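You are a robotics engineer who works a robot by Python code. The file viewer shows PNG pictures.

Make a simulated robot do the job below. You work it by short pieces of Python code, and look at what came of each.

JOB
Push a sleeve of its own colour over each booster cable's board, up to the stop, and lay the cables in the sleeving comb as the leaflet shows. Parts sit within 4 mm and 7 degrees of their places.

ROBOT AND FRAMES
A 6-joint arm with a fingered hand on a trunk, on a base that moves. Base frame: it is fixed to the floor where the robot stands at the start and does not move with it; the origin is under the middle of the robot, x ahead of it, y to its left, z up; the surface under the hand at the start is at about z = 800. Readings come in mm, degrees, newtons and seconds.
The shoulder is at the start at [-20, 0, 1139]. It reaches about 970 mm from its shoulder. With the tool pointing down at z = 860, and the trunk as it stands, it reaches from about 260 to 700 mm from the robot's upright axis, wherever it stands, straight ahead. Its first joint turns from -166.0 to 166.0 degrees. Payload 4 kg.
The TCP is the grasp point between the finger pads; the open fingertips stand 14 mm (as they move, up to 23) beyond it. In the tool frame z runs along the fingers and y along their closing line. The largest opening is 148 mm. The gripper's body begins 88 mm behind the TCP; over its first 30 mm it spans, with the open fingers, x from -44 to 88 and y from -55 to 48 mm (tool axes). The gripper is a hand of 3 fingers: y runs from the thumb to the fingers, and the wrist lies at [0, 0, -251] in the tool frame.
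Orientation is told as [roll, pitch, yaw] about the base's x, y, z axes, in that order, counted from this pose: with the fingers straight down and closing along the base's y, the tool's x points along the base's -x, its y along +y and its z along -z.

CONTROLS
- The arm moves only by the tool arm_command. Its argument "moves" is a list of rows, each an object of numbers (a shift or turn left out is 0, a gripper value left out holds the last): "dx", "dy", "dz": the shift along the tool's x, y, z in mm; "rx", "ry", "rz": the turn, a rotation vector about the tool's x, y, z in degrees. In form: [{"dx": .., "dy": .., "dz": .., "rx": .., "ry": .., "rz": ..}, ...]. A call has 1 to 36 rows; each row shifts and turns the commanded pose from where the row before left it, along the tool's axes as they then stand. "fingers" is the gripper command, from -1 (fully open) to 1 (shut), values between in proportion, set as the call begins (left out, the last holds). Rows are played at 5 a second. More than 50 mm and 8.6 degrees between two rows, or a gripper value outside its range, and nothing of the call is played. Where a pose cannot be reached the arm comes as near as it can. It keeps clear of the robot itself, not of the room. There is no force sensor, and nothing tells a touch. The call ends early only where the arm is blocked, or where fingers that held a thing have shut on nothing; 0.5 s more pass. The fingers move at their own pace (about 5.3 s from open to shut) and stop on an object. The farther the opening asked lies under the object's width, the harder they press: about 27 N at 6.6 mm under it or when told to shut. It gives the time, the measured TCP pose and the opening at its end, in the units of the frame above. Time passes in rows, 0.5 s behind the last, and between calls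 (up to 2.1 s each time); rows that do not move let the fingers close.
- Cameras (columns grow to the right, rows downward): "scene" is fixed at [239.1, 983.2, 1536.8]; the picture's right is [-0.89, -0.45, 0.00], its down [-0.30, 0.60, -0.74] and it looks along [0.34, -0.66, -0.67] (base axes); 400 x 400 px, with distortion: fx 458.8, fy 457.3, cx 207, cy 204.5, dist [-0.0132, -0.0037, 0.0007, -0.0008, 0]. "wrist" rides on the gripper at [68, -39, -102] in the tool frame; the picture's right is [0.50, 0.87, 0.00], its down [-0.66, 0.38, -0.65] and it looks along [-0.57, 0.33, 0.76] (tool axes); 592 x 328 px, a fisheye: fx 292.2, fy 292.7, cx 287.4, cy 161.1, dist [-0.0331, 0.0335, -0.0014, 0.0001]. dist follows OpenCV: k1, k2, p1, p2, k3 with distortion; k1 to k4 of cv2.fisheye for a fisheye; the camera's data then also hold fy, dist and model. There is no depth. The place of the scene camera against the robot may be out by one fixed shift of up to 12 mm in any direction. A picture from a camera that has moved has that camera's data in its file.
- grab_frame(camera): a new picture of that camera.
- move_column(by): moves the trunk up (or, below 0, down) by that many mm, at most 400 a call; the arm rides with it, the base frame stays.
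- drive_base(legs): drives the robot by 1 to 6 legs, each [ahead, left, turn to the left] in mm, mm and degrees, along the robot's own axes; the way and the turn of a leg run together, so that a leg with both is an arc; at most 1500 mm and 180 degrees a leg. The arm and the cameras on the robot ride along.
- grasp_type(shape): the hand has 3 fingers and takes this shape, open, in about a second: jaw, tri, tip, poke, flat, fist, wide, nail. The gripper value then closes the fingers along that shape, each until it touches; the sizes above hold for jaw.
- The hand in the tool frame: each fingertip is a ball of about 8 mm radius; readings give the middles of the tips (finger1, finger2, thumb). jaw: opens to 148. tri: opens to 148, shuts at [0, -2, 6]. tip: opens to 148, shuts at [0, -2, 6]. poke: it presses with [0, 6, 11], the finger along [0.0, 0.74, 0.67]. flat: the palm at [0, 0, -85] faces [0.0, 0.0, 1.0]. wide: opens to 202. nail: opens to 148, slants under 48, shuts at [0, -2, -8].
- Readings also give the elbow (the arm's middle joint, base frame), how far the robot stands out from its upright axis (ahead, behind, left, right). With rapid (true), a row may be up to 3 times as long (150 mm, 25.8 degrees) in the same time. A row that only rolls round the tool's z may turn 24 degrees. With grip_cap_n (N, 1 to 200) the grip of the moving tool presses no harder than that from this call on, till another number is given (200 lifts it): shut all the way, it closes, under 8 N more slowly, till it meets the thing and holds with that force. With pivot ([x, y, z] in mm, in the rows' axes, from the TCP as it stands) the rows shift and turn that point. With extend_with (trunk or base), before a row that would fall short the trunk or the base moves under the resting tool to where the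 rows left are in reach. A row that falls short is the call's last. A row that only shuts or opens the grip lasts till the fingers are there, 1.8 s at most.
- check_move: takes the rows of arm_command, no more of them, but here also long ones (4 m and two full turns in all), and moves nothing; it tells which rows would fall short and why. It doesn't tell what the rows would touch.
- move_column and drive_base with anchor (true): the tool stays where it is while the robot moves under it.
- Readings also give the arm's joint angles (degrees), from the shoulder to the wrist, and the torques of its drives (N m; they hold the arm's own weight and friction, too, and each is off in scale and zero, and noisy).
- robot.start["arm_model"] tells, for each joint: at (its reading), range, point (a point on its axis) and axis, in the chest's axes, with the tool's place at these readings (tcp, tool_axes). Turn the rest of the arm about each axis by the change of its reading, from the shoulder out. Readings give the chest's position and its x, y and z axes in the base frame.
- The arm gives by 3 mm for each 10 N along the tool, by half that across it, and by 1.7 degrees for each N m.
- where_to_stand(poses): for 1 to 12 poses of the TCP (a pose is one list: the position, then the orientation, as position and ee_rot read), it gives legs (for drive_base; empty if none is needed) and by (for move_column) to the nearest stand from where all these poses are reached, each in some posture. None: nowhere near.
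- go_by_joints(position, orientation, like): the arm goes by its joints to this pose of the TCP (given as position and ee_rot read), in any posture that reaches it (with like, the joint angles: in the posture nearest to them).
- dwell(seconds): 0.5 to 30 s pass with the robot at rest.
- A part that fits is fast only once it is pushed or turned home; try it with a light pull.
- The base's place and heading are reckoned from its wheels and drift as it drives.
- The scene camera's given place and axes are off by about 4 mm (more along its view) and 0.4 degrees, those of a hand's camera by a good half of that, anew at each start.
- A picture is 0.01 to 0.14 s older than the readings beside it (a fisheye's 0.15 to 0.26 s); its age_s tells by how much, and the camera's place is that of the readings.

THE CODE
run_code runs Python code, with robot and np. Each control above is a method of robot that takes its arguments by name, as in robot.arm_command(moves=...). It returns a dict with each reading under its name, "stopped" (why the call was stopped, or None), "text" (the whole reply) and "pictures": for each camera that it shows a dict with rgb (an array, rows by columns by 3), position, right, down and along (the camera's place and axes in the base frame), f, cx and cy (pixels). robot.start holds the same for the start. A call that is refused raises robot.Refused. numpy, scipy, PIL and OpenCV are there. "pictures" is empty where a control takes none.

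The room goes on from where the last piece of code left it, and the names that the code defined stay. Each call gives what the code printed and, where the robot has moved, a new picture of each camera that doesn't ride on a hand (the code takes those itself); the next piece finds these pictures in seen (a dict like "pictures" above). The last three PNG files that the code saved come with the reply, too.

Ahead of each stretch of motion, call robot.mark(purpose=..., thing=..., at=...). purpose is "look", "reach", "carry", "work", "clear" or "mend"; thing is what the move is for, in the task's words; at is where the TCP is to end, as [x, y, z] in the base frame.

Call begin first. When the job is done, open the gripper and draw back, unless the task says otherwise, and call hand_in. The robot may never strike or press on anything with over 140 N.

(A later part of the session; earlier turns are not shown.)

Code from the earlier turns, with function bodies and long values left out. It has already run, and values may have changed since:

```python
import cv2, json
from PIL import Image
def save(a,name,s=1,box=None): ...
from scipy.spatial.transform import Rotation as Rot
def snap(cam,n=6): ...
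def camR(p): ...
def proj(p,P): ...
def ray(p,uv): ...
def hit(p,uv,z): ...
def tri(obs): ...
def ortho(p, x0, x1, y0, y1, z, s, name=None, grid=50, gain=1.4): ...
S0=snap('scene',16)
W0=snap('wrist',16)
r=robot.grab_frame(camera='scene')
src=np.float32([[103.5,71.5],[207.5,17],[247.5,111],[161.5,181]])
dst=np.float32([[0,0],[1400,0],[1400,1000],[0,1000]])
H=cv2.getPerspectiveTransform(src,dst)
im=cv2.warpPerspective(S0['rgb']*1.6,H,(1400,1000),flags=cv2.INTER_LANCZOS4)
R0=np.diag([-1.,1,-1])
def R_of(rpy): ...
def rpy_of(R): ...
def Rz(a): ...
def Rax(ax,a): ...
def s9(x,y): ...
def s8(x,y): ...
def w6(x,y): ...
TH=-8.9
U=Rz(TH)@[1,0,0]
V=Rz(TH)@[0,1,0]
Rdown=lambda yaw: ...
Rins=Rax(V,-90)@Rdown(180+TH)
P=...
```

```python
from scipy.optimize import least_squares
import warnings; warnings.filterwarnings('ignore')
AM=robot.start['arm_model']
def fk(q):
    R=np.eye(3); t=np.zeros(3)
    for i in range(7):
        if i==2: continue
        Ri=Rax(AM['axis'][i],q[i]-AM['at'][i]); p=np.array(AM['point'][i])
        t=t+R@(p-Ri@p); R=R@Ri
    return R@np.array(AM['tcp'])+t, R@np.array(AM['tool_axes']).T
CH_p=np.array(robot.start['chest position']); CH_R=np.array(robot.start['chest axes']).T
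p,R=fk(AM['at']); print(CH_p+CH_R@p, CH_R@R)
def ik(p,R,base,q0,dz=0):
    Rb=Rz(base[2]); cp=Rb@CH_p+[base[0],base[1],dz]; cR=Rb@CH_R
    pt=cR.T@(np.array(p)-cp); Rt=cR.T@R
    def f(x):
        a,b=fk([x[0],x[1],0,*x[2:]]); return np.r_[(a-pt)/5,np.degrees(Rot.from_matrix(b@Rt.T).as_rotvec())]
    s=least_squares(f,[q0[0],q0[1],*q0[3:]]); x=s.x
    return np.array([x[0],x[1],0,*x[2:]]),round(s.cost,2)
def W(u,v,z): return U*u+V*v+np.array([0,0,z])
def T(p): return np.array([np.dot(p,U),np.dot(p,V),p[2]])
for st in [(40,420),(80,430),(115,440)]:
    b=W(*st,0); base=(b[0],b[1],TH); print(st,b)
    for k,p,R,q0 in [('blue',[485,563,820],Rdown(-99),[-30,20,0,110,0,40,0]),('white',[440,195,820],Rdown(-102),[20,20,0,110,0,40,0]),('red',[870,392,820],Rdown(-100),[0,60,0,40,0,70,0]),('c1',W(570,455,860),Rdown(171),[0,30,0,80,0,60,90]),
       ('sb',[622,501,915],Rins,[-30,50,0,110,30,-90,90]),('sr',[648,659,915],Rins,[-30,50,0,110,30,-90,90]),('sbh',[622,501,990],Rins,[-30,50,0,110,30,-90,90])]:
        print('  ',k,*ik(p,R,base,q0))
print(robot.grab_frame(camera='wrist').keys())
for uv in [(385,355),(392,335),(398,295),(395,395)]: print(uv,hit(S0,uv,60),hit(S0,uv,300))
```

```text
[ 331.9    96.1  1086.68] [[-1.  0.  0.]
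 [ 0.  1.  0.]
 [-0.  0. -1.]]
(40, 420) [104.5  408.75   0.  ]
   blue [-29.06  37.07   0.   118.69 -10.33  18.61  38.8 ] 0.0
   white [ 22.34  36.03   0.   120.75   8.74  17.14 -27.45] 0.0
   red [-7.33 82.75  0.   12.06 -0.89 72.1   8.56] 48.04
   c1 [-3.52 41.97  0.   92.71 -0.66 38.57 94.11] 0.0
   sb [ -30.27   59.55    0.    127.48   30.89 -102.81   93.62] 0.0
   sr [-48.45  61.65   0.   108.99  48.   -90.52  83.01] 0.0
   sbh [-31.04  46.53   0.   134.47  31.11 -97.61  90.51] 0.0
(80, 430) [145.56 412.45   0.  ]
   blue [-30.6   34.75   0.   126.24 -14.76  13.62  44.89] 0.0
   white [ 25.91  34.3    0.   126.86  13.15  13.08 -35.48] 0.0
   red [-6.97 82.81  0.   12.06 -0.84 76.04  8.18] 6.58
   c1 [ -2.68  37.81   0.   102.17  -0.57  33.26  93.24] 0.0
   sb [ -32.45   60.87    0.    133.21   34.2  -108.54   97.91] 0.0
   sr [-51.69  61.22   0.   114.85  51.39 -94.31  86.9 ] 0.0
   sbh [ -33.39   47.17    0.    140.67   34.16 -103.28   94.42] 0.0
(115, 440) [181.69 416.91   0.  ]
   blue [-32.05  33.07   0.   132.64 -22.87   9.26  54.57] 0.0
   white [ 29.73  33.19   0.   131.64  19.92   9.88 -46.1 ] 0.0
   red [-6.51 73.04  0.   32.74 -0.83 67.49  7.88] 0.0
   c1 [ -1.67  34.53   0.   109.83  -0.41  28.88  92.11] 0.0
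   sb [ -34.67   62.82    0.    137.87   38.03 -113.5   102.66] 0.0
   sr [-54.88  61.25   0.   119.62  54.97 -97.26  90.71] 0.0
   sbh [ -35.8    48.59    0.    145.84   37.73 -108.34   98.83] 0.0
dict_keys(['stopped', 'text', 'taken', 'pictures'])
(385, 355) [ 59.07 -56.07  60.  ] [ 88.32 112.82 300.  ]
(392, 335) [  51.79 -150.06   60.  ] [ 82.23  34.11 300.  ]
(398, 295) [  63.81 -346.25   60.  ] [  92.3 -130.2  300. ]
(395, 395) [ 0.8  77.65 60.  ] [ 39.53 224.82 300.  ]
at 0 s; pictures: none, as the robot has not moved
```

```python
LAST=robot.start
def show(r):
    global LAST; LAST=r
    print({k:r[k] for k in ['t','stopped','position','ee_rot','gripper_width','fingertips','joint angles','joint torques','robot x, y, heading'] if k in r})
b=W(70,400,0); print(b)
# arc leg: chord = R(turn/2) * leg * sinc
h0=0.2; turn=TH-h0
d=Rz(-(h0+turn/2))@(b-np.array([-1,0.2,0]))
robot.mark(purpose='reach',thing='blue booster cable',at=[485,563,822])
r=robot.drive_base(legs=[[float(d[0]),float(d[1]),float(turn)]]); print(r['text']); LAST=r
W1=snap('wrist',12); W1['rd']=r; S1=snap('scene',8)
save(W1['rgb']*1.4,'a.png',2.4); save(S1['rgb']*1.3,'b.png',2.5)
print({k:v for k,v in W1.items() if k not in('rgb','rd')})
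```

```text
[131.04 384.35   0.  ]
t: 4.1
position: [476.5, 418.1, 1086.9]
ee_rot: [-0.1, 0.0, -9.7]
gripper_width: 147.8
shape: jaw
fingertips: [[71.1, 40.1, 5.0], [-70.5, 41.0, 5.8], [-0.1, -82.6, 5.7]]
joint angles: [-16.2, -2.7, 0.0, 122.1, -2.3, 54.0, -72.5]
joint torques: [-0.37, -9.97, 0.27, -6.79, 0.04, -0.13, 0.02]
elbow: [178.9, 380.2, 1510.1]
trunk travel left (down, up): [-287.0, 30.0]
robot x, y, heading: [132.3, 378.8, -9.8]
stands out: [415.0, 268.0, 329.0, 260.0]
chest position: [83.4, 388.3, 1141.6]
chest axes: [[0.9787, -0.1679, -0.1178], [0.1691, 0.9856, 0.0003], [0.116, -0.0202, 0.993]]
{'position': array([ 402.6,  390.8, 1188.3]), 'right': array([-0.35,  0.94, -0.  ]), 'down': array([0.71, 0.26, 0.65]), 'along': array([ 0.61,  0.23, -0.76]), 'f': 292.2, 'cx': 287.4, 'cy': 161.1, 'fy': 292.7, 'dist': array([-0.03,  0.03, -0.  ,  0.  ]), 'model': 'fisheye', 'age_s': 0.2}
at 4 s; pictures: scene, a.png, b.png
```

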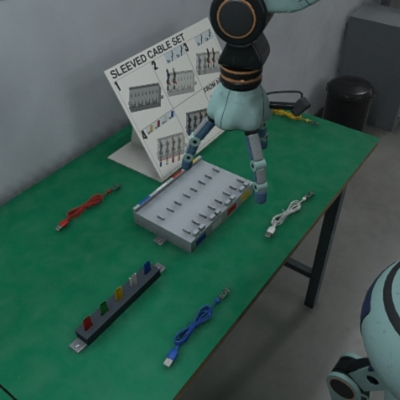

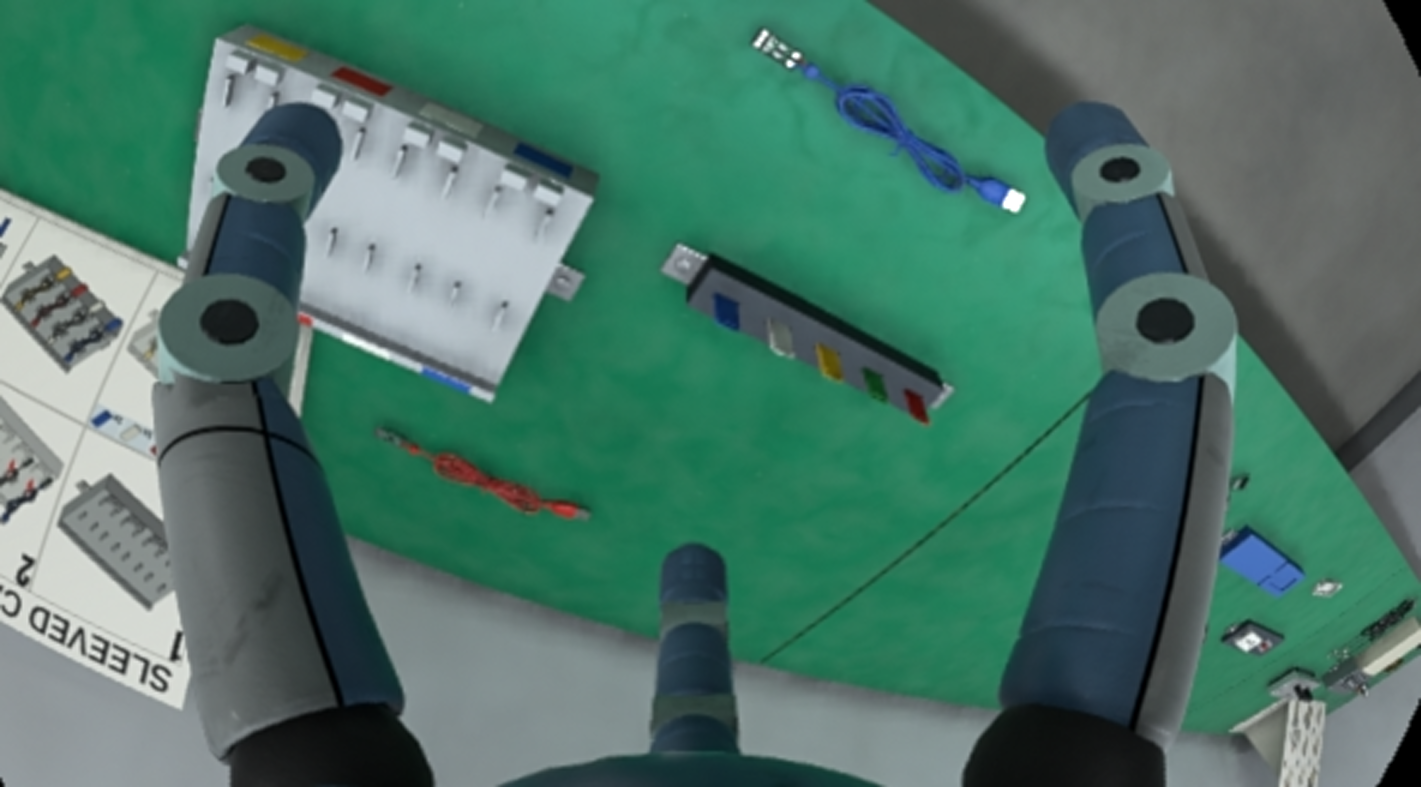

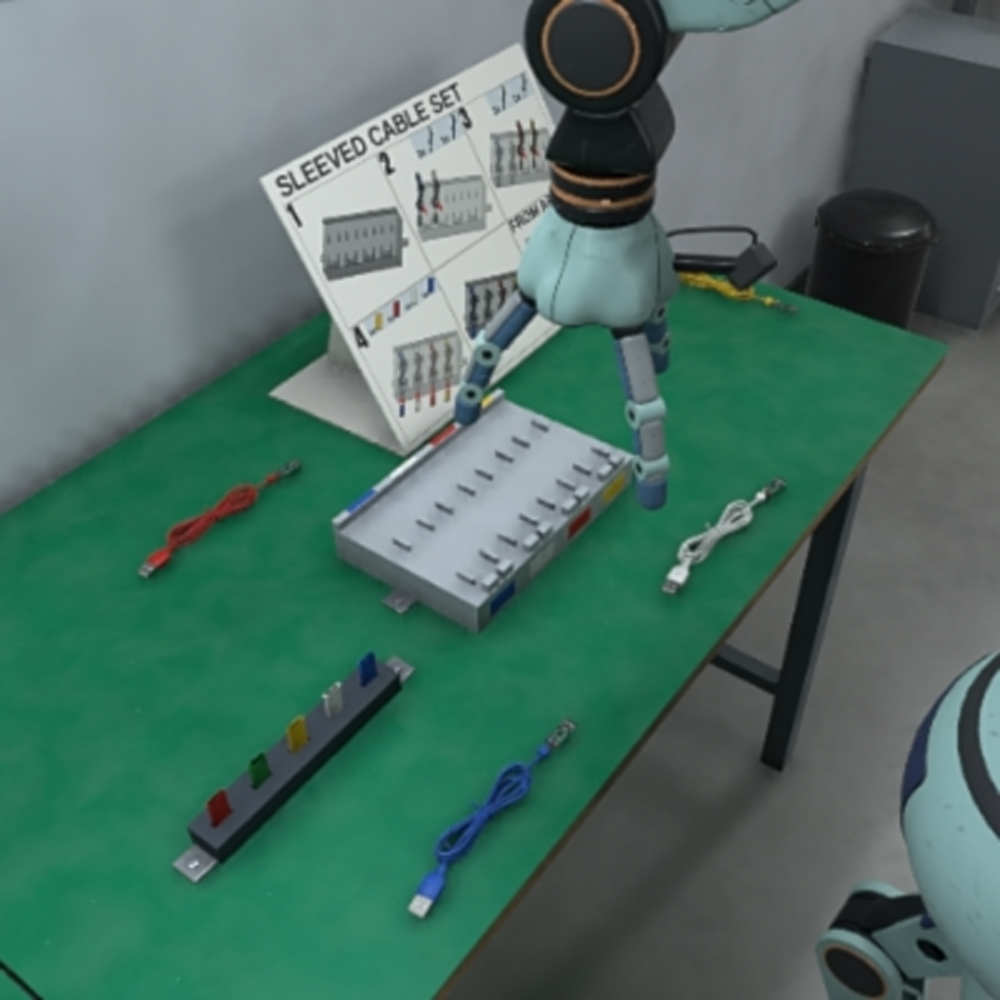

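```python
def plane(p,o,ex,ey,a0,a1,b0,b1,s,name=None,grid=10,gain=1.4):
    # picture of plane o+a*ex+b*ey : up=+a, left=+b
    A,B=np.meshgrid(a1-np.arange(int((a1-a0)*s))/s,b1-np.arange(int((b1-b0)*s))/s,indexing='ij')
    P=np.array(o,float)+A[...,None]*np.array(ex,float)+B[...,None]*np.array(ey,float)
    uv=proj(p,P).astype(np.float32)
    im=cv2.remap(p['rgb'].astype(np.float32),uv[...,0],uv[...,1],cv2.INTER_CUBIC)
    im=np.clip(im*gain,0,255).astype(np.uint8)
    if grid:
        ov=im.copy(); xs=range(int(np.ceil(a0/grid))*grid,int(a1)+1,grid); ys=range(int(np.ceil(b0/grid))*grid,int(b1)+1,grid)
        for x in xs: r=int(round((a1-x)*s)); cv2.line(ov,(0,r),(im.shape[1],r),(255,255,255),1)
        for y in ys: c=int(round((b1-y)*s)); cv2.line(ov,(c,0),(c,im.shape[0]),(255,255,255),1)
        im=cv2.addWeighted(ov,0.25,im,0.75,0)
        for x in xs: cv2.putText(im,str(x),(2,int((a1-x)*s)-2),0,0.4,(255,255,0),1)
        for y in ys: cv2.putText(im,str(y),(int((b1-y)*s)+2,12),0,0.4,(255,255,0),1)
    if name: Image.fromarray(im).save(name)
    return im
def top(p,u0,u1,v0,v1,z,s,name=None,grid=10,gain=1.4): return plane(p,[0,0,z],U,V,u0,u1,v0,v1,s,name,grid,gain)
top(W1,350,720,220,800,806,2.5,'a.png',grid=20)
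def camtool(p):
    r=p['rd']; R=R_of(r['ee_rot']); return R.T@(p['position']-r['position']), camR(p)@R
W0['rd']=robot.start
np.set_printoptions(precision=3)
print(camtool(W0),camtool(W1))
```

```text
(array([  68.5  ,  -38.425, -100.367]), array([[ 0.499,  0.866,  0.001],
       [-0.656,  0.379, -0.653],
       [-0.566,  0.325,  0.757]])) (array([  68.244,  -39.538, -101.331]), array([[ 0.5  ,  0.866, -0.   ],
       [-0.656,  0.378, -0.653],
       [-0.566,  0.327,  0.757]]))
at 4 s; pictures: a.png
```

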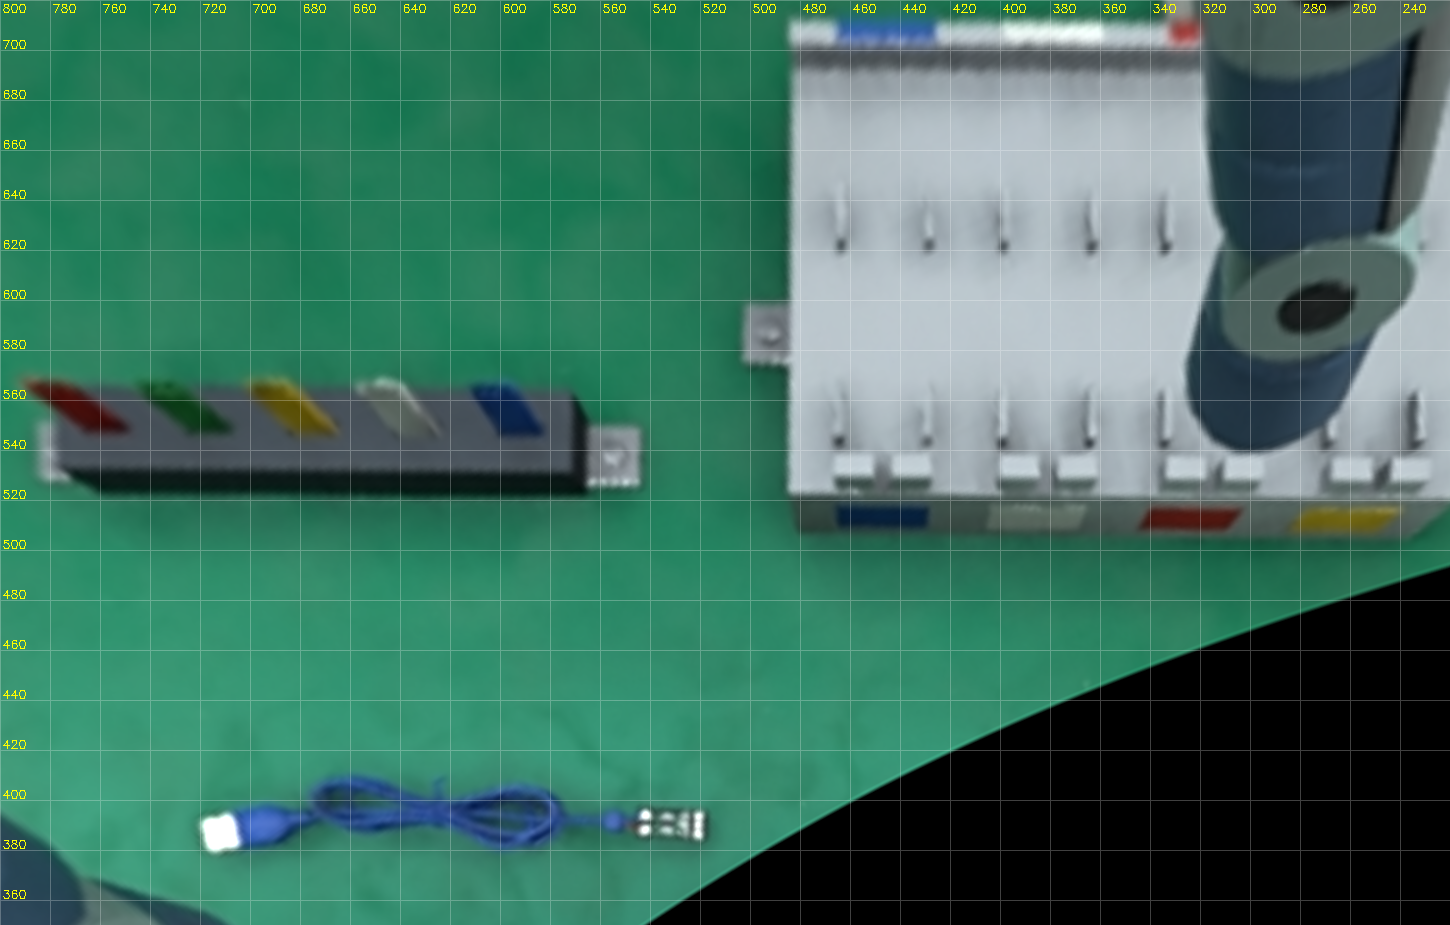

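```python
from scipy.interpolate import PchipInterpolator, CubicSpline
from scipy.spatial.transform import Slerp
CMD=[np.array(LAST['position'],float),R_of(LAST['ee_rot'])]
def plan(keys,vmax=40,wmax=7.5,blend=25,nmin=1,ease=True,start=None):
    p0,Ra=start or CMD
    ps=[np.array(p0,float)]+[np.array(k[0],float) for k in keys]; Rs=[Ra]+[k[1] for k in keys]
    L=[max(np.linalg.norm(ps[i+1]-ps[i])/vmax,np.degrees(Rot.from_matrix(Rs[i].T@Rs[i+1]).magnitude())/wmax,1e-4) for i in range(len(keys))]
    s=np.r_[0,np.cumsum(L)]; tot=s[-1]
    sl=Slerp(s,Rot.from_matrix(Rs)); ps=np.array(ps)
    n=max(nmin,int(np.ceil(tot+(1.2 if ease and tot>1 else 0))))
    w=np.ones(n)
    if ease and n>=3: w[0]=w[-1]=0.45
    ss=np.r_[0,np.cumsum(w)]/w.sum()*tot
    out=[]
    for x in ss[1:]:
        h=min(blend/vmax,x,max(tot-x,0)); xs=np.clip(x+np.linspace(-h,h,9),0,tot)
        out.append((np.array([np.interp(xs,s,ps[:,j]).mean() for j in range(3)]),sl(xs).mean().as_matrix()))
    return out
def rows_of(poses):
    p,R=CMD; rows=[]
    for q,Q in poses:
        d=R.T@(q-p); w=np.degrees(Rot.from_matrix(R.T@Q).as_rotvec())
        rows.append(dict(zip(['dx','dy','dz','rx','ry','rz'],[round(float(x),4) for x in (*d,*w)]))); p,R=q,Q
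    return rows
def play(poses,fingers=None,cap=None,quiet=False):
    global LAST
    for i in range(0,len(poses),36):
        ch=poses[i:i+36]; kw={}
        if fingers is not None: kw['fingers']=float(fingers)
        if cap is not None: kw['grip_cap_n']=cap
        r=robot.arm_command(moves=rows_of(ch),**kw); LAST=r
        CMD[0],CMD[1]=ch[-1]
        if r['stopped']: print('STOPPED',r['text']); raise RuntimeError('stopped')
    if not quiet: status()
    return r
def status():
    r=LAST; R=R_of(r['ee_rot'])
    print('t',r['t'],'pos(uv)',T(np.array(r['position'])).round(1),'err',T(np.array(r['position'])-CMD[0]).round(1),'roterr(tool)',np.degrees(Rot.from_matrix(CMD[1].T@R).as_rotvec()).round(2),'w',r['gripper_width'])
    print('  tips',r['fingertips'],'q',r['joint angles'],'tau',r['joint torques'],'chest',r['chest position'])
def go(keys,fingers=None,cap=None,**kw): return play(plan(keys,**kw),fingers,cap)
def fw(w): return 1-2*w/148
VIEWS={}
def look(name,n=12):
    p=snap('wrist',n); p['rd']={k:v for k,v in LAST.items() if k!='pictures'}; p['cmd']=(CMD[0].copy(),CMD[1].copy()); VIEWS[name]=p
    print(name,'cam in measured tool',camtool(p)[0].round(2),'in cmd tool',(CMD[1].T@(p['position']-CMD[0])).round(2))
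    return p
VIEWS['W0']=W0; VIEWS['W1']=W1
tgt=(W(400,625,905),Rdown(TH-93))
ps=plan([tgt],nmin=17)
print(robot.check_move(moves=rows_of(ps))['text'])
robot.mark(purpose='reach',thing='blue booster cable',at=W(400,625,822).tolist())
r=play(ps,fingers=fw(52))
p=look('b1')
save(p['rgb']*1.4,'a.png',2.4)
top(p,360,430,505,735,806,6,'b.png')
```

```text
every row is in reach
fingertips at the last pose, as now bent (base frame): [[546.0, 616.0, 900.0], [517.0, 478.0, 899.0], [411.0, 572.0, 900.0]]
t 7.9 pos(uv) [399.6 625.7 904.6] err [-0.4  0.7 -0.4] roterr(tool) [-0.  -0.3  0. ] w 50.8
  tips [[29.1, 17.2, 6.6], [-29.3, 17.2, 5.8], [0.4, -33.9, 6.2]] q [-34.6, 24.8, 0.0, 121.6, -8.3, 28.5, 43.9] tau [-1.2, -16.35, 0.42, -4.45, 0.12, -0.15, -0.01] chest [83.5, 389.3, 1142.1]
b1 cam in measured tool [  67.62  -37.36 -103.26] in cmd tool [  68.8   -37.78 -102.5 ]
at 8 s; pictures: scene, a.png, b.png
```

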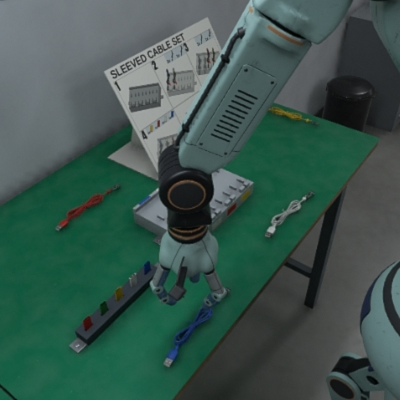

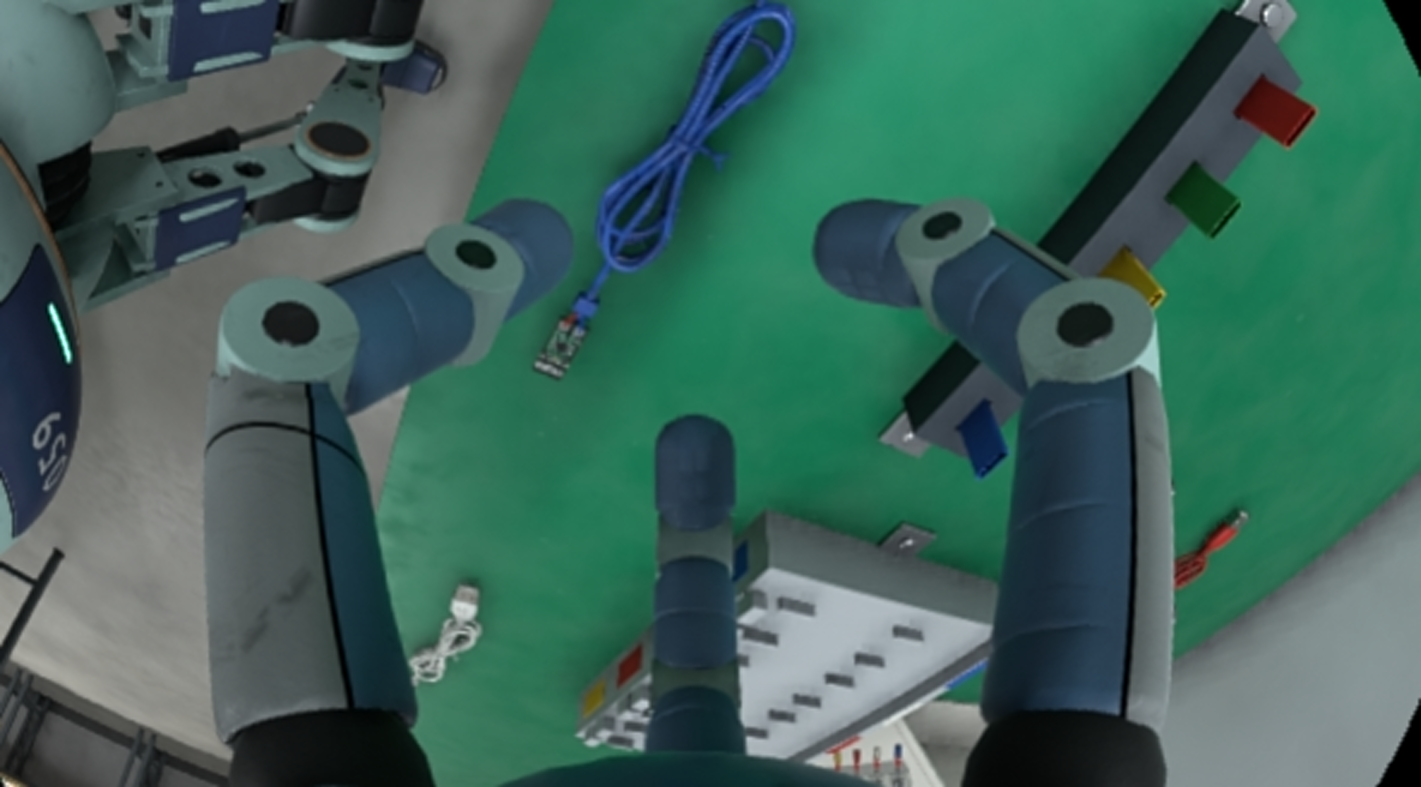

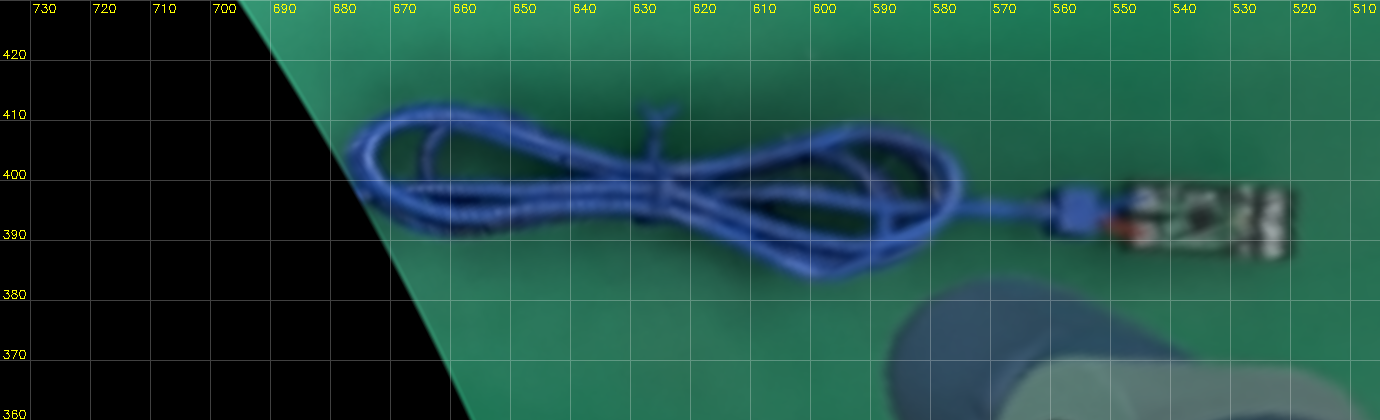

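```python
def crop(p,c,h=20,s=12,gain=1.6,pts=None,lines=None,gamma=1.0,hy=None):
    hy=hy or h
    x0=int(round(c[0]))-h; y0=int(round(c[1]))-hy
    M=np.float32([[s,0,-x0*s],[0,s,-y0*s]])
    im=cv2.warpAffine(p['rgb'].astype(np.float32),M,(2*h*s,2*hy*s),flags=cv2.INTER_LANCZOS4)
    im=(np.clip(im*gain/255,0,1)**gamma*255).astype(np.uint8)
    st=5 if s>=8 else 10
    for x in range(x0,x0+2*h):
        if x%st==0: cv2.line(im,((x-x0)*s,0),((x-x0)*s,6),(255,255,0),1); cv2.putText(im,str(x),((x-x0)*s-10,17),0,0.35,(255,255,0),1)
    for y in range(y0,y0+2*hy):
        if y%st==0: cv2.line(im,(0,(y-y0)*s),(6,(y-y0)*s),(255,255,0),1); cv2.putText(im,str(y),(7,(y-y0)*s+4),0,0.35,(255,255,0),1)
    f=lambda P: tuple(int(round(v)) for v in (proj(p,P)-[x0,y0])*s)
    for P in (pts if pts is not None else []): cv2.circle(im,f(P),3,(255,0,255),1)
    for l in (lines or []): cv2.line(im,f(l[0]),f(l[1]),l[2] if len(l)>2 else (255,0,255),1,cv2.LINE_AA)
    return im
def tile(ims,name,n=3):
    rows=[]
    for i in range(0,len(ims),n):
        r=ims[i:i+n]; r=r+[np.zeros_like(ims[0])]*(n-len(r)); rows.append(np.hstack(r))
    Image.fromarray(np.vstack(rows)).save(name)
b1=VIEWS['b1']
def triP(obs): return T(tri([(p,proj(p,W(*x))) for p,x in obs])[0]), tri([(p,proj(p,W(*x))) for p,x in obs])[1]
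print(triP([(W1,(392,555,806)),(b1,(394.7,555.3,806))]))
ims=[]
for q in (W1,b1):
    for P in (W(393,540,806),W(538,555,802),W(586,495,802)): ims.append(crop(q,proj(q,P),20,12))
tile(ims,'a.png')
ims=[]
for q in (W1,b1):
    for P in (W(538,590,835),W(538,710,835),W(538,750,835)): ims.append(crop(q,proj(q,P),20,12,gain=2,gamma=0.7))
tile(ims,'b.png')
```

```text
(array([393.391, 555.17 , 805.684]), [array([-0.5,  0.8]), array([-1.4, -0.7])])
at 8 s; pictures: a.png, b.png
```

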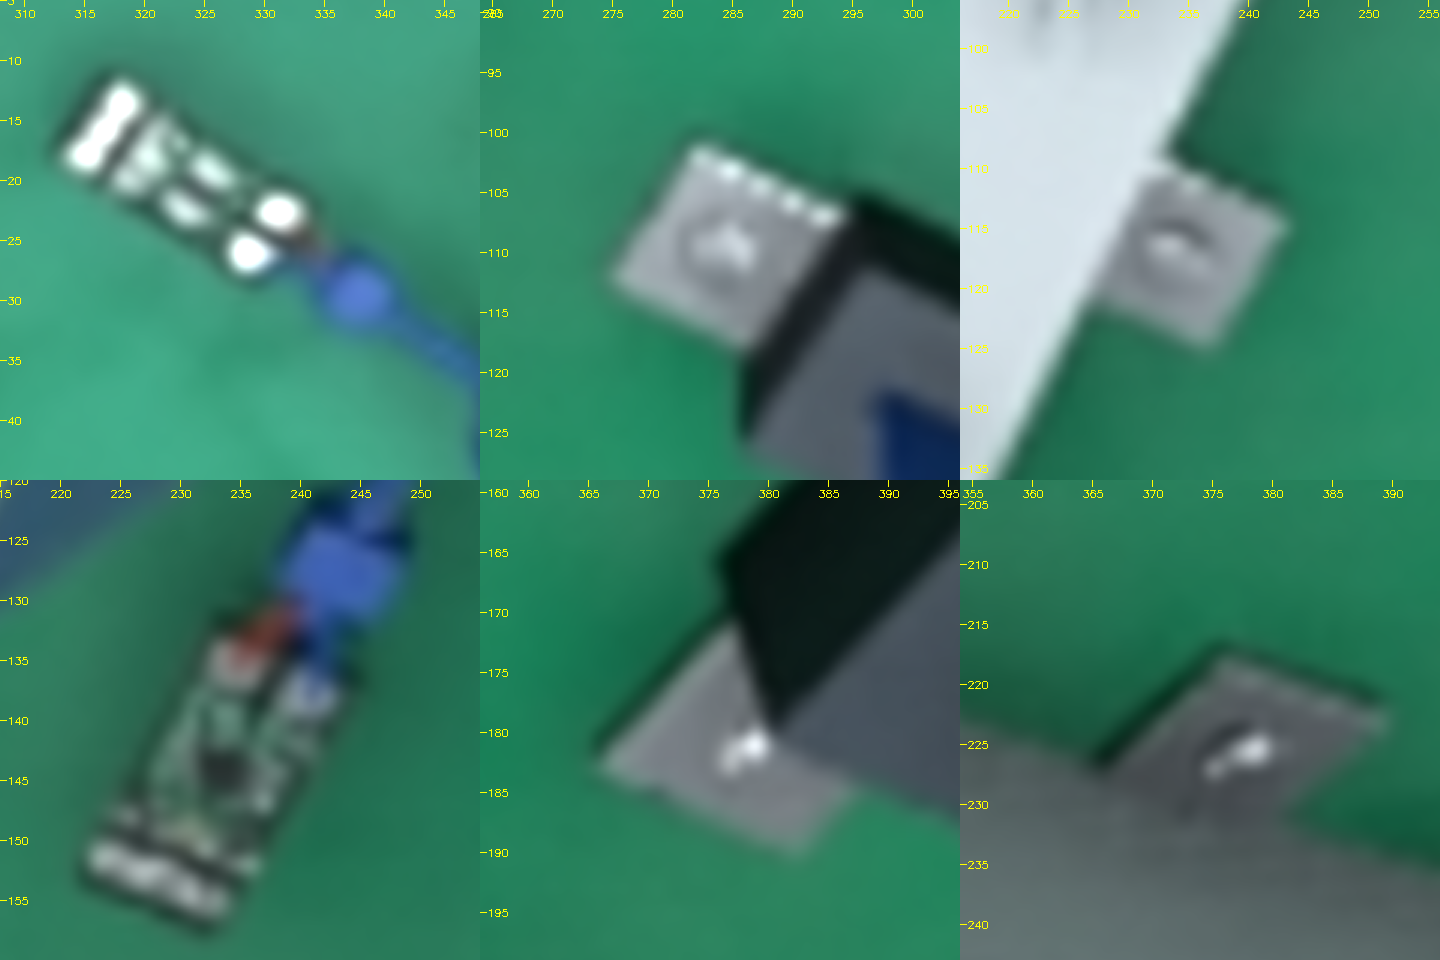

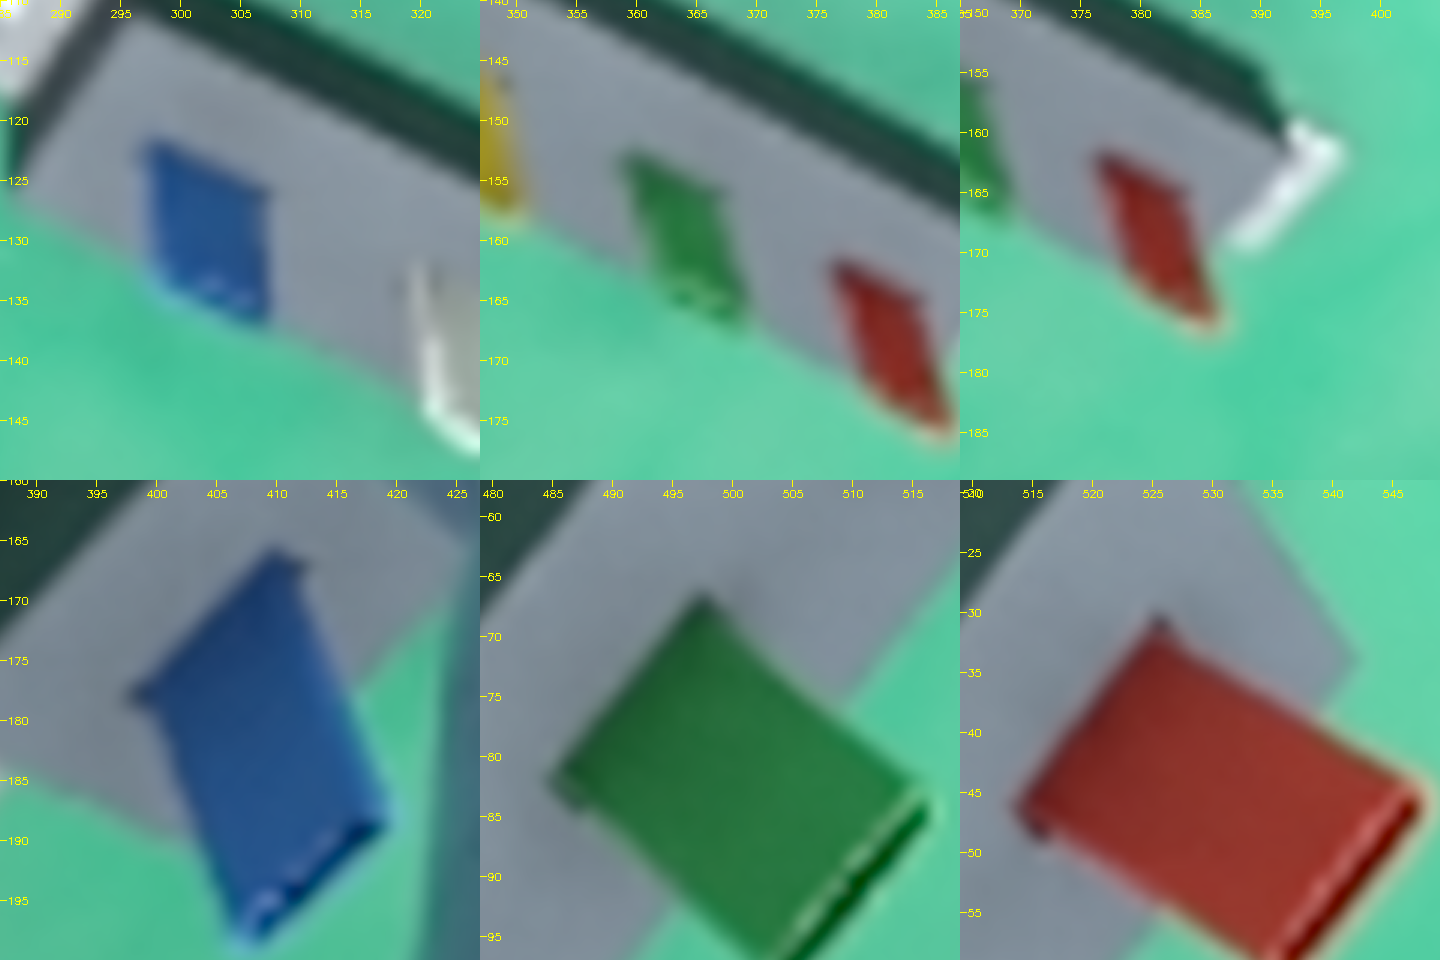

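```python
def tr(*obs):
    X,e=tri([(VIEWS[k],uv) for k,uv in obs]); return T(X).round(1),e
print('tab back',tr(('W1',(274.5,112.0)),('b1',(382.5,190.7))))
print('tab front',tr(('W1',(281.7,101.5)),('b1',(365.2,183.0))))
print('stand top FR',tr(('W1',(295.7,111.0)),('b1',(380.5,180.2))))
print('comb tab front',tr(('W1',(243.7,114.7)),('b1',(375.7,217.3))))
print('comb tab back',tr(('W1',(237.3,125.5)),('b1',(390.3,222.7))))
print('pad1',tr(('W1',(331.2,22.7)),('b1',(234.7,135.2))))
print('pad2',tr(('W1',(328.7,26.0)),('b1',(240.8,137.5))))
print('endpad',tr(('W1',(316.7,15.7)),('b1',(228.2,153.3))))
print('blue mouth',tr(('W1',(302.8,135.3)),('b1',(412.8,193.7))))
print('red mouth',tr(('W1',(383.3,174.8)),('b1',(540.7,52.7))))
tile([crop(b1,(275,80),60,7,gain=1.8,gamma=0.8,hy=82)],'a.png',1)
tile([crop(b1,(330,260),95,7,gain=1.5,hy=60)],'b.png',1)
R=R_of(LAST['ee_rot'])
tips=[b1['position']+R@(np.array(t)-[68.2,-38.8,-101.7]) for t in LAST['fingertips']]
def ballpts(p,c,r=8,n=24):
    d=c-p['position']; d/=np.linalg.norm(d); a=np.cross(d,[0.3,0.2,1]); a/=np.linalg.norm(a); b=np.cross(d,a)
    return [c+r*(np.cos(t)*a+np.sin(t)*b) for t in np.linspace(0,2*np.pi,n,endpoint=False)]
tile([crop(b1,proj(b1,t),30,8,pts=ballpts(b1,t)) for t in tips],'c.png')
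```

```text
tab back (array([552.9, 545.4, 802.4]), [array([-0.1,  1.4]), array([-1.8, -0.8])])
tab front (array([530.1, 545.7, 801.8]), [array([-0.1,  0.6]), array([-0.7, -0.3])])
stand top FR (array([526.9, 567.7, 818.5]), [array([-0.2,  1.2]), array([-1.7, -0.8])])
comb tab front (array([579.1, 504.8, 801.6]), [array([-0. ,  0.4]), array([-0.5, -0.2])])
comb tab back (array([603.2, 504.2, 801.8]), [array([-0. ,  0.8]), array([-0.9, -0.4])])
pad1 (array([390. , 542.8, 803.6]), [array([-0.5,  0.8]), array([-1.4, -0.6])])
pad2 (array([395.8, 542.6, 803.2]), [array([-0.5,  0.8]), array([-1.4, -0.6])])
endpad (array([391.6, 521.2, 804.1]), [array([-0.5,  0.8]), array([-1.3, -0.6])])
blue mouth (array([541.6, 587.5, 847.3]), [array([-0. ,  0.7]), array([-1.1, -0.5])])
red mouth (array([541.7, 746. , 848.8]), [array([0.1, 0.5]), array([-1. , -0.2])])
at 8 s; pictures: a.png, b.png, c.png
```

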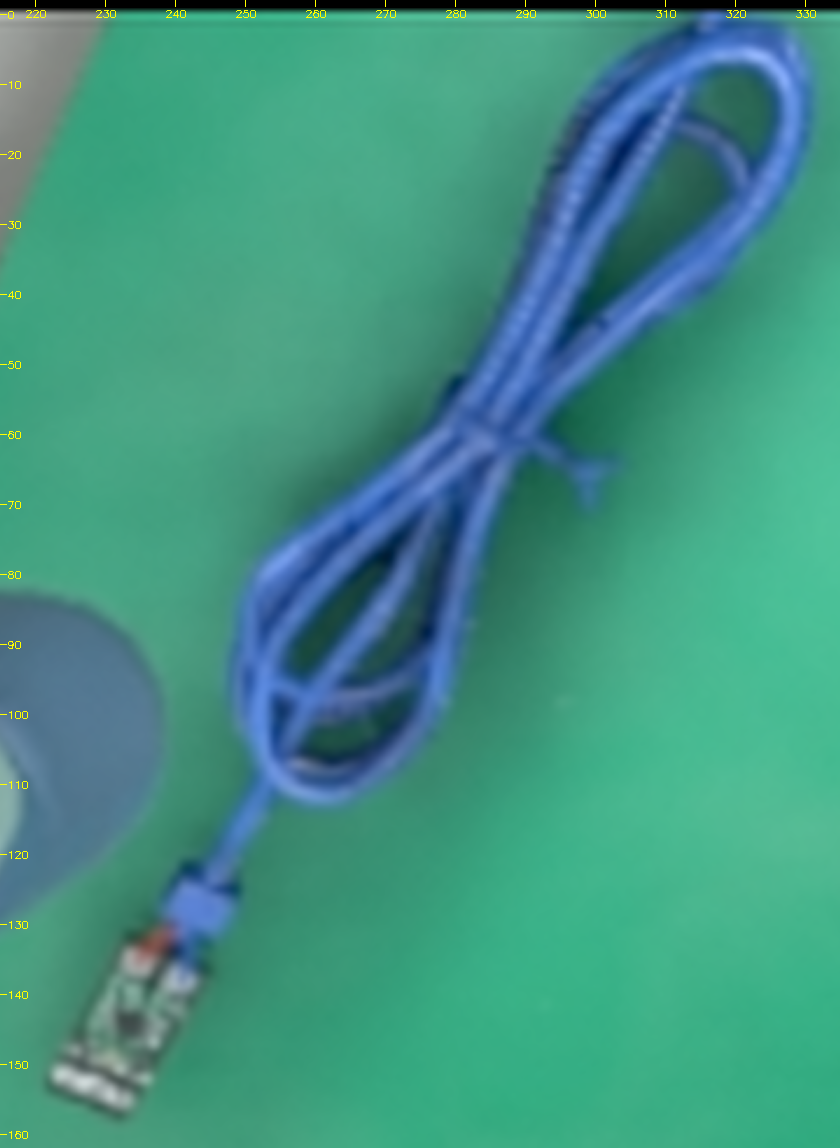

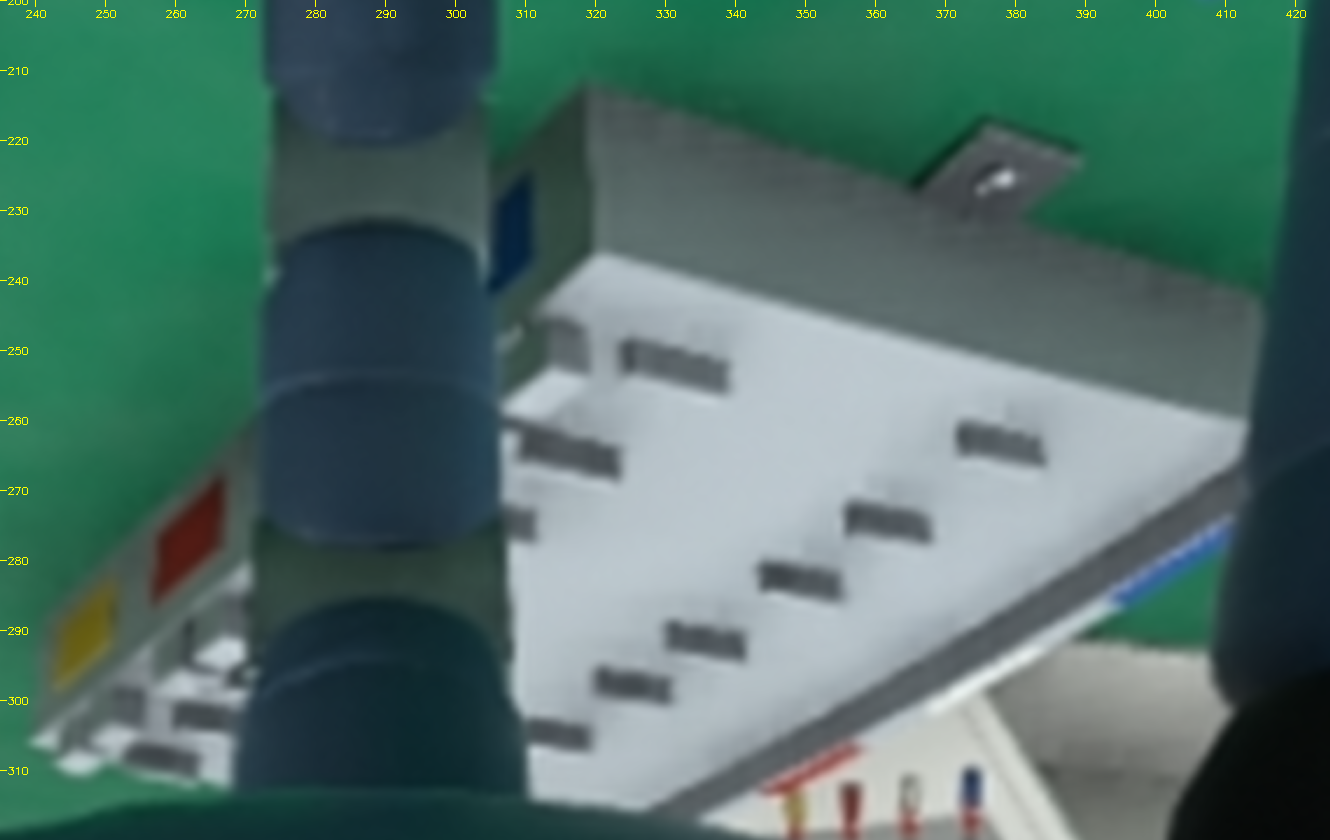

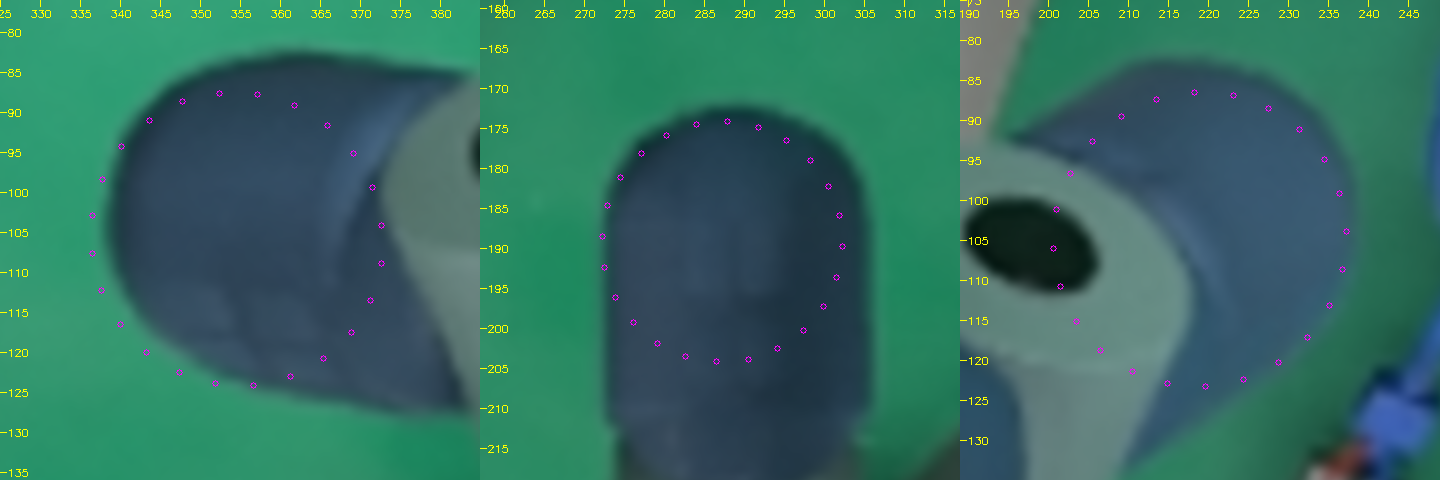

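```python
robot.mark(purpose='reach',thing='blue booster cable',at=W(403,627,815.5).tolist())
r=go([(W(403,627,815.5),Rdown(TH-93))],vmax=22)
p=look('b2')
save(p['rgb']*1.5,'a.png',2.4)
top(p,360,430,505,690,806,7,'b.png')
tile([crop(p,proj(p,W(393,538,803.5)),25,14)],'c.png',1)
```

```text
t 9.5 pos(uv) [404.1 627.2 816.4] err [1.1 0.2 0.9] roterr(tool) [ 0.2 -0.2 -0.1] w 50.8
  tips [[29.1, 17.2, 6.6], [-29.3, 17.2, 5.8], [0.4, -33.9, 6.2]] q [-33.6, 37.6, 0.0, 119.8, -12.8, 17.6, 47.7] tau [-1.33, -18.4, 0.58, -3.05, -0.09, -0.15, 0.06] chest [83.4, 389.3, 1142.1]
b2 cam in measured tool [  68.79  -38.6  -101.61] in cmd tool [  69.31  -37.24 -102.4 ]
at 10 s; pictures: scene, a.png, b.png, c.png
```

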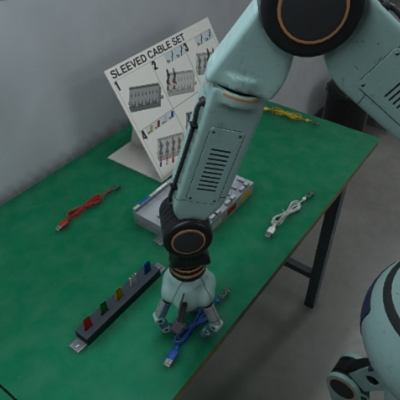

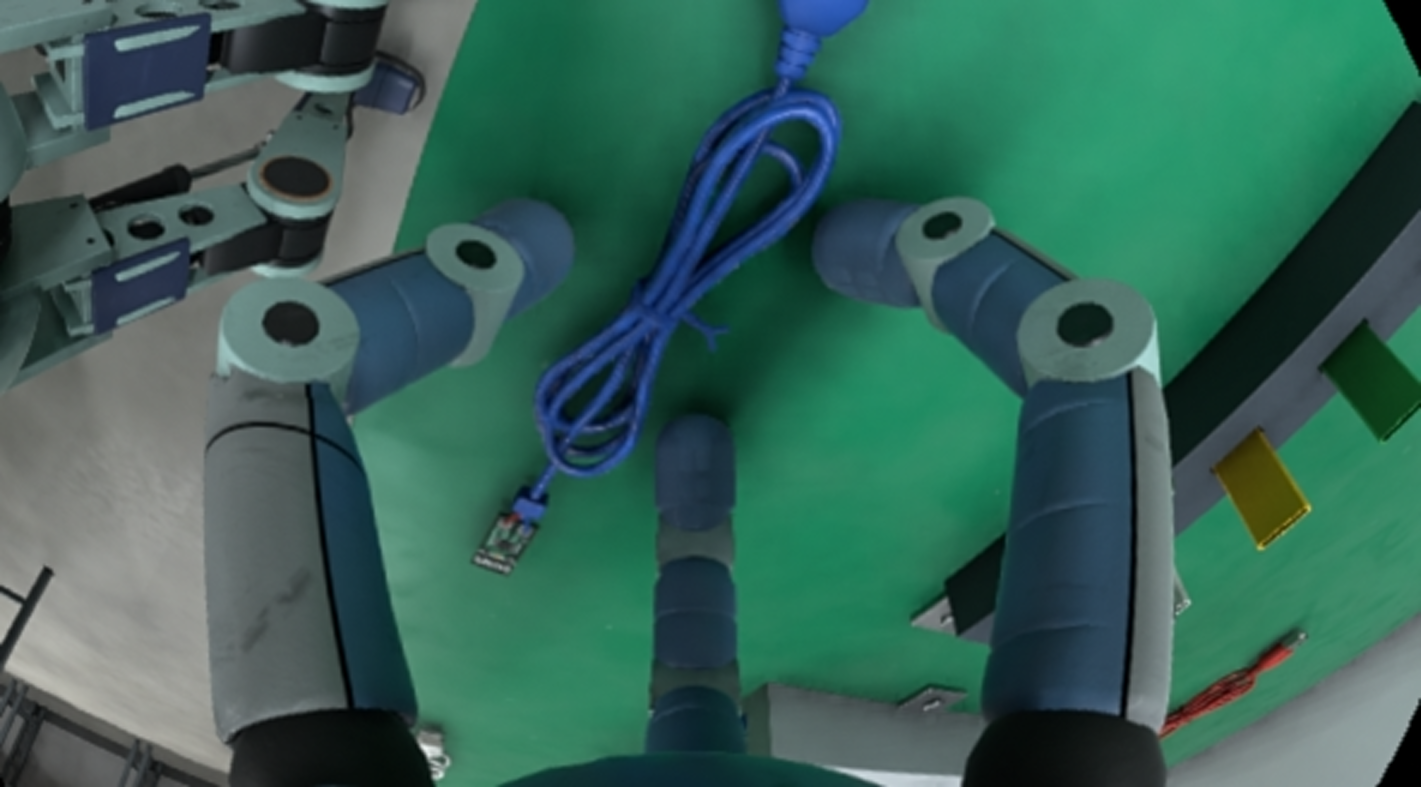

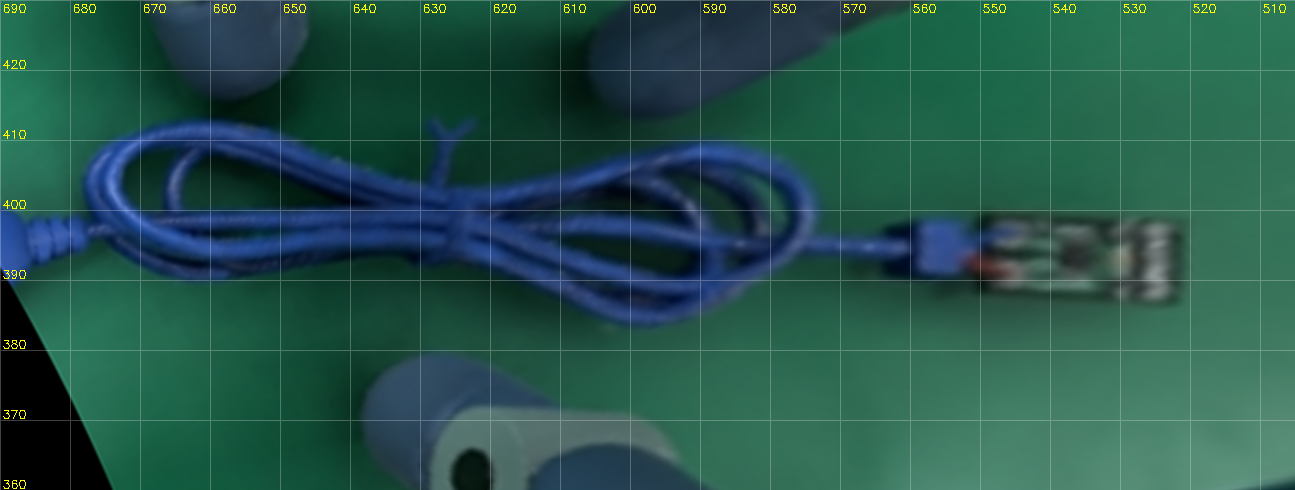

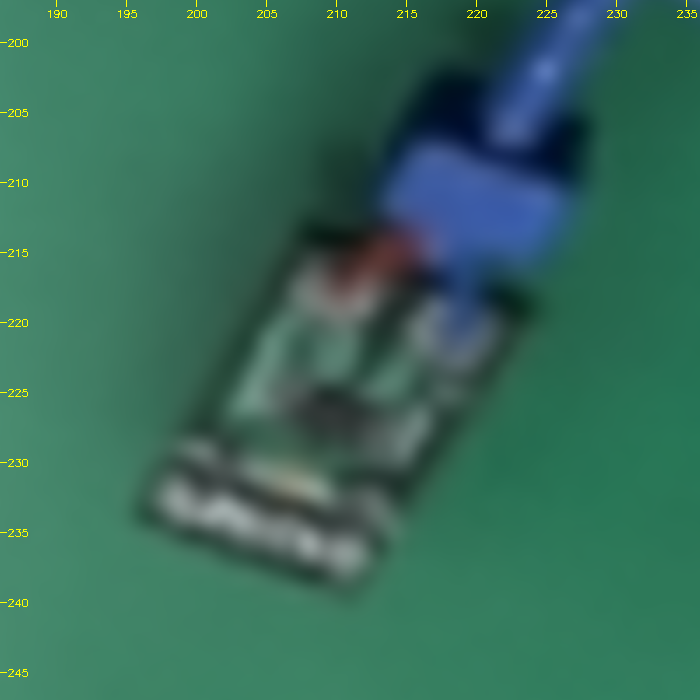

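```python
print('pad1',tr(('W1',(331.2,22.7)),('b1',(234.7,135.2)),('b2',(210,218))))
print('pad2',tr(('W1',(328.7,26.0)),('b1',(240.8,137.5)),('b2',(218.5,221))))
print('endpad',tr(('W1',(316.7,15.7)),('b1',(228.2,153.3)),('b2',(204.8,234.7))))
g=(W(402.7,627,814.0),CMD[1])
r=play([g]*8,fingers=1,cap=25)
p=look('b3')
save(p['rgb']*1.5,'a.png',2.4)
top(p,360,430,505,690,806,7,'b.png')
tile([crop(p,proj(p,W(393,538,803.5)),25,14)],'c.png',1)
```

```text
pad1 (array([390.4, 542.9, 803.7]), [array([-0.7,  1.1]), array([-0.9, -0.4]), array([-1.3, -0.6])])
pad2 (array([396.3, 542.7, 803.6]), [array([-0.6,  1.2]), array([-0.9, -0.2]), array([-1.4, -0.8])])
endpad (array([392.2, 521.3, 803.8]), [array([-0.7,  1.2]), array([-0.7, -0.6]), array([-1.4, -0.3])])
t 11.6 pos(uv) [403.2 626.5 816.3] err [ 0.5 -0.5  2.3] roterr(tool) [-0.1 -0.1 -0.1] w 8.8
  tips [[8.2, 4.5, 7.5], [-7.1, 5.1, 7.1], [0.2, -19.4, 6.2]] q [-33.7, 37.4, 0.0, 120.1, -13.2, 17.5, 48.3] tau [-2.32, -15.75, 0.19, -2.63, 0.11, -0.2, 0.04] chest [83.3, 388.9, 1142.1]
b3 cam in measured tool [  67.81  -37.73 -101.68] in cmd tool [  67.47  -37.47 -103.8 ]
at 12 s; pictures: scene, a.png, b.png, c.png
```

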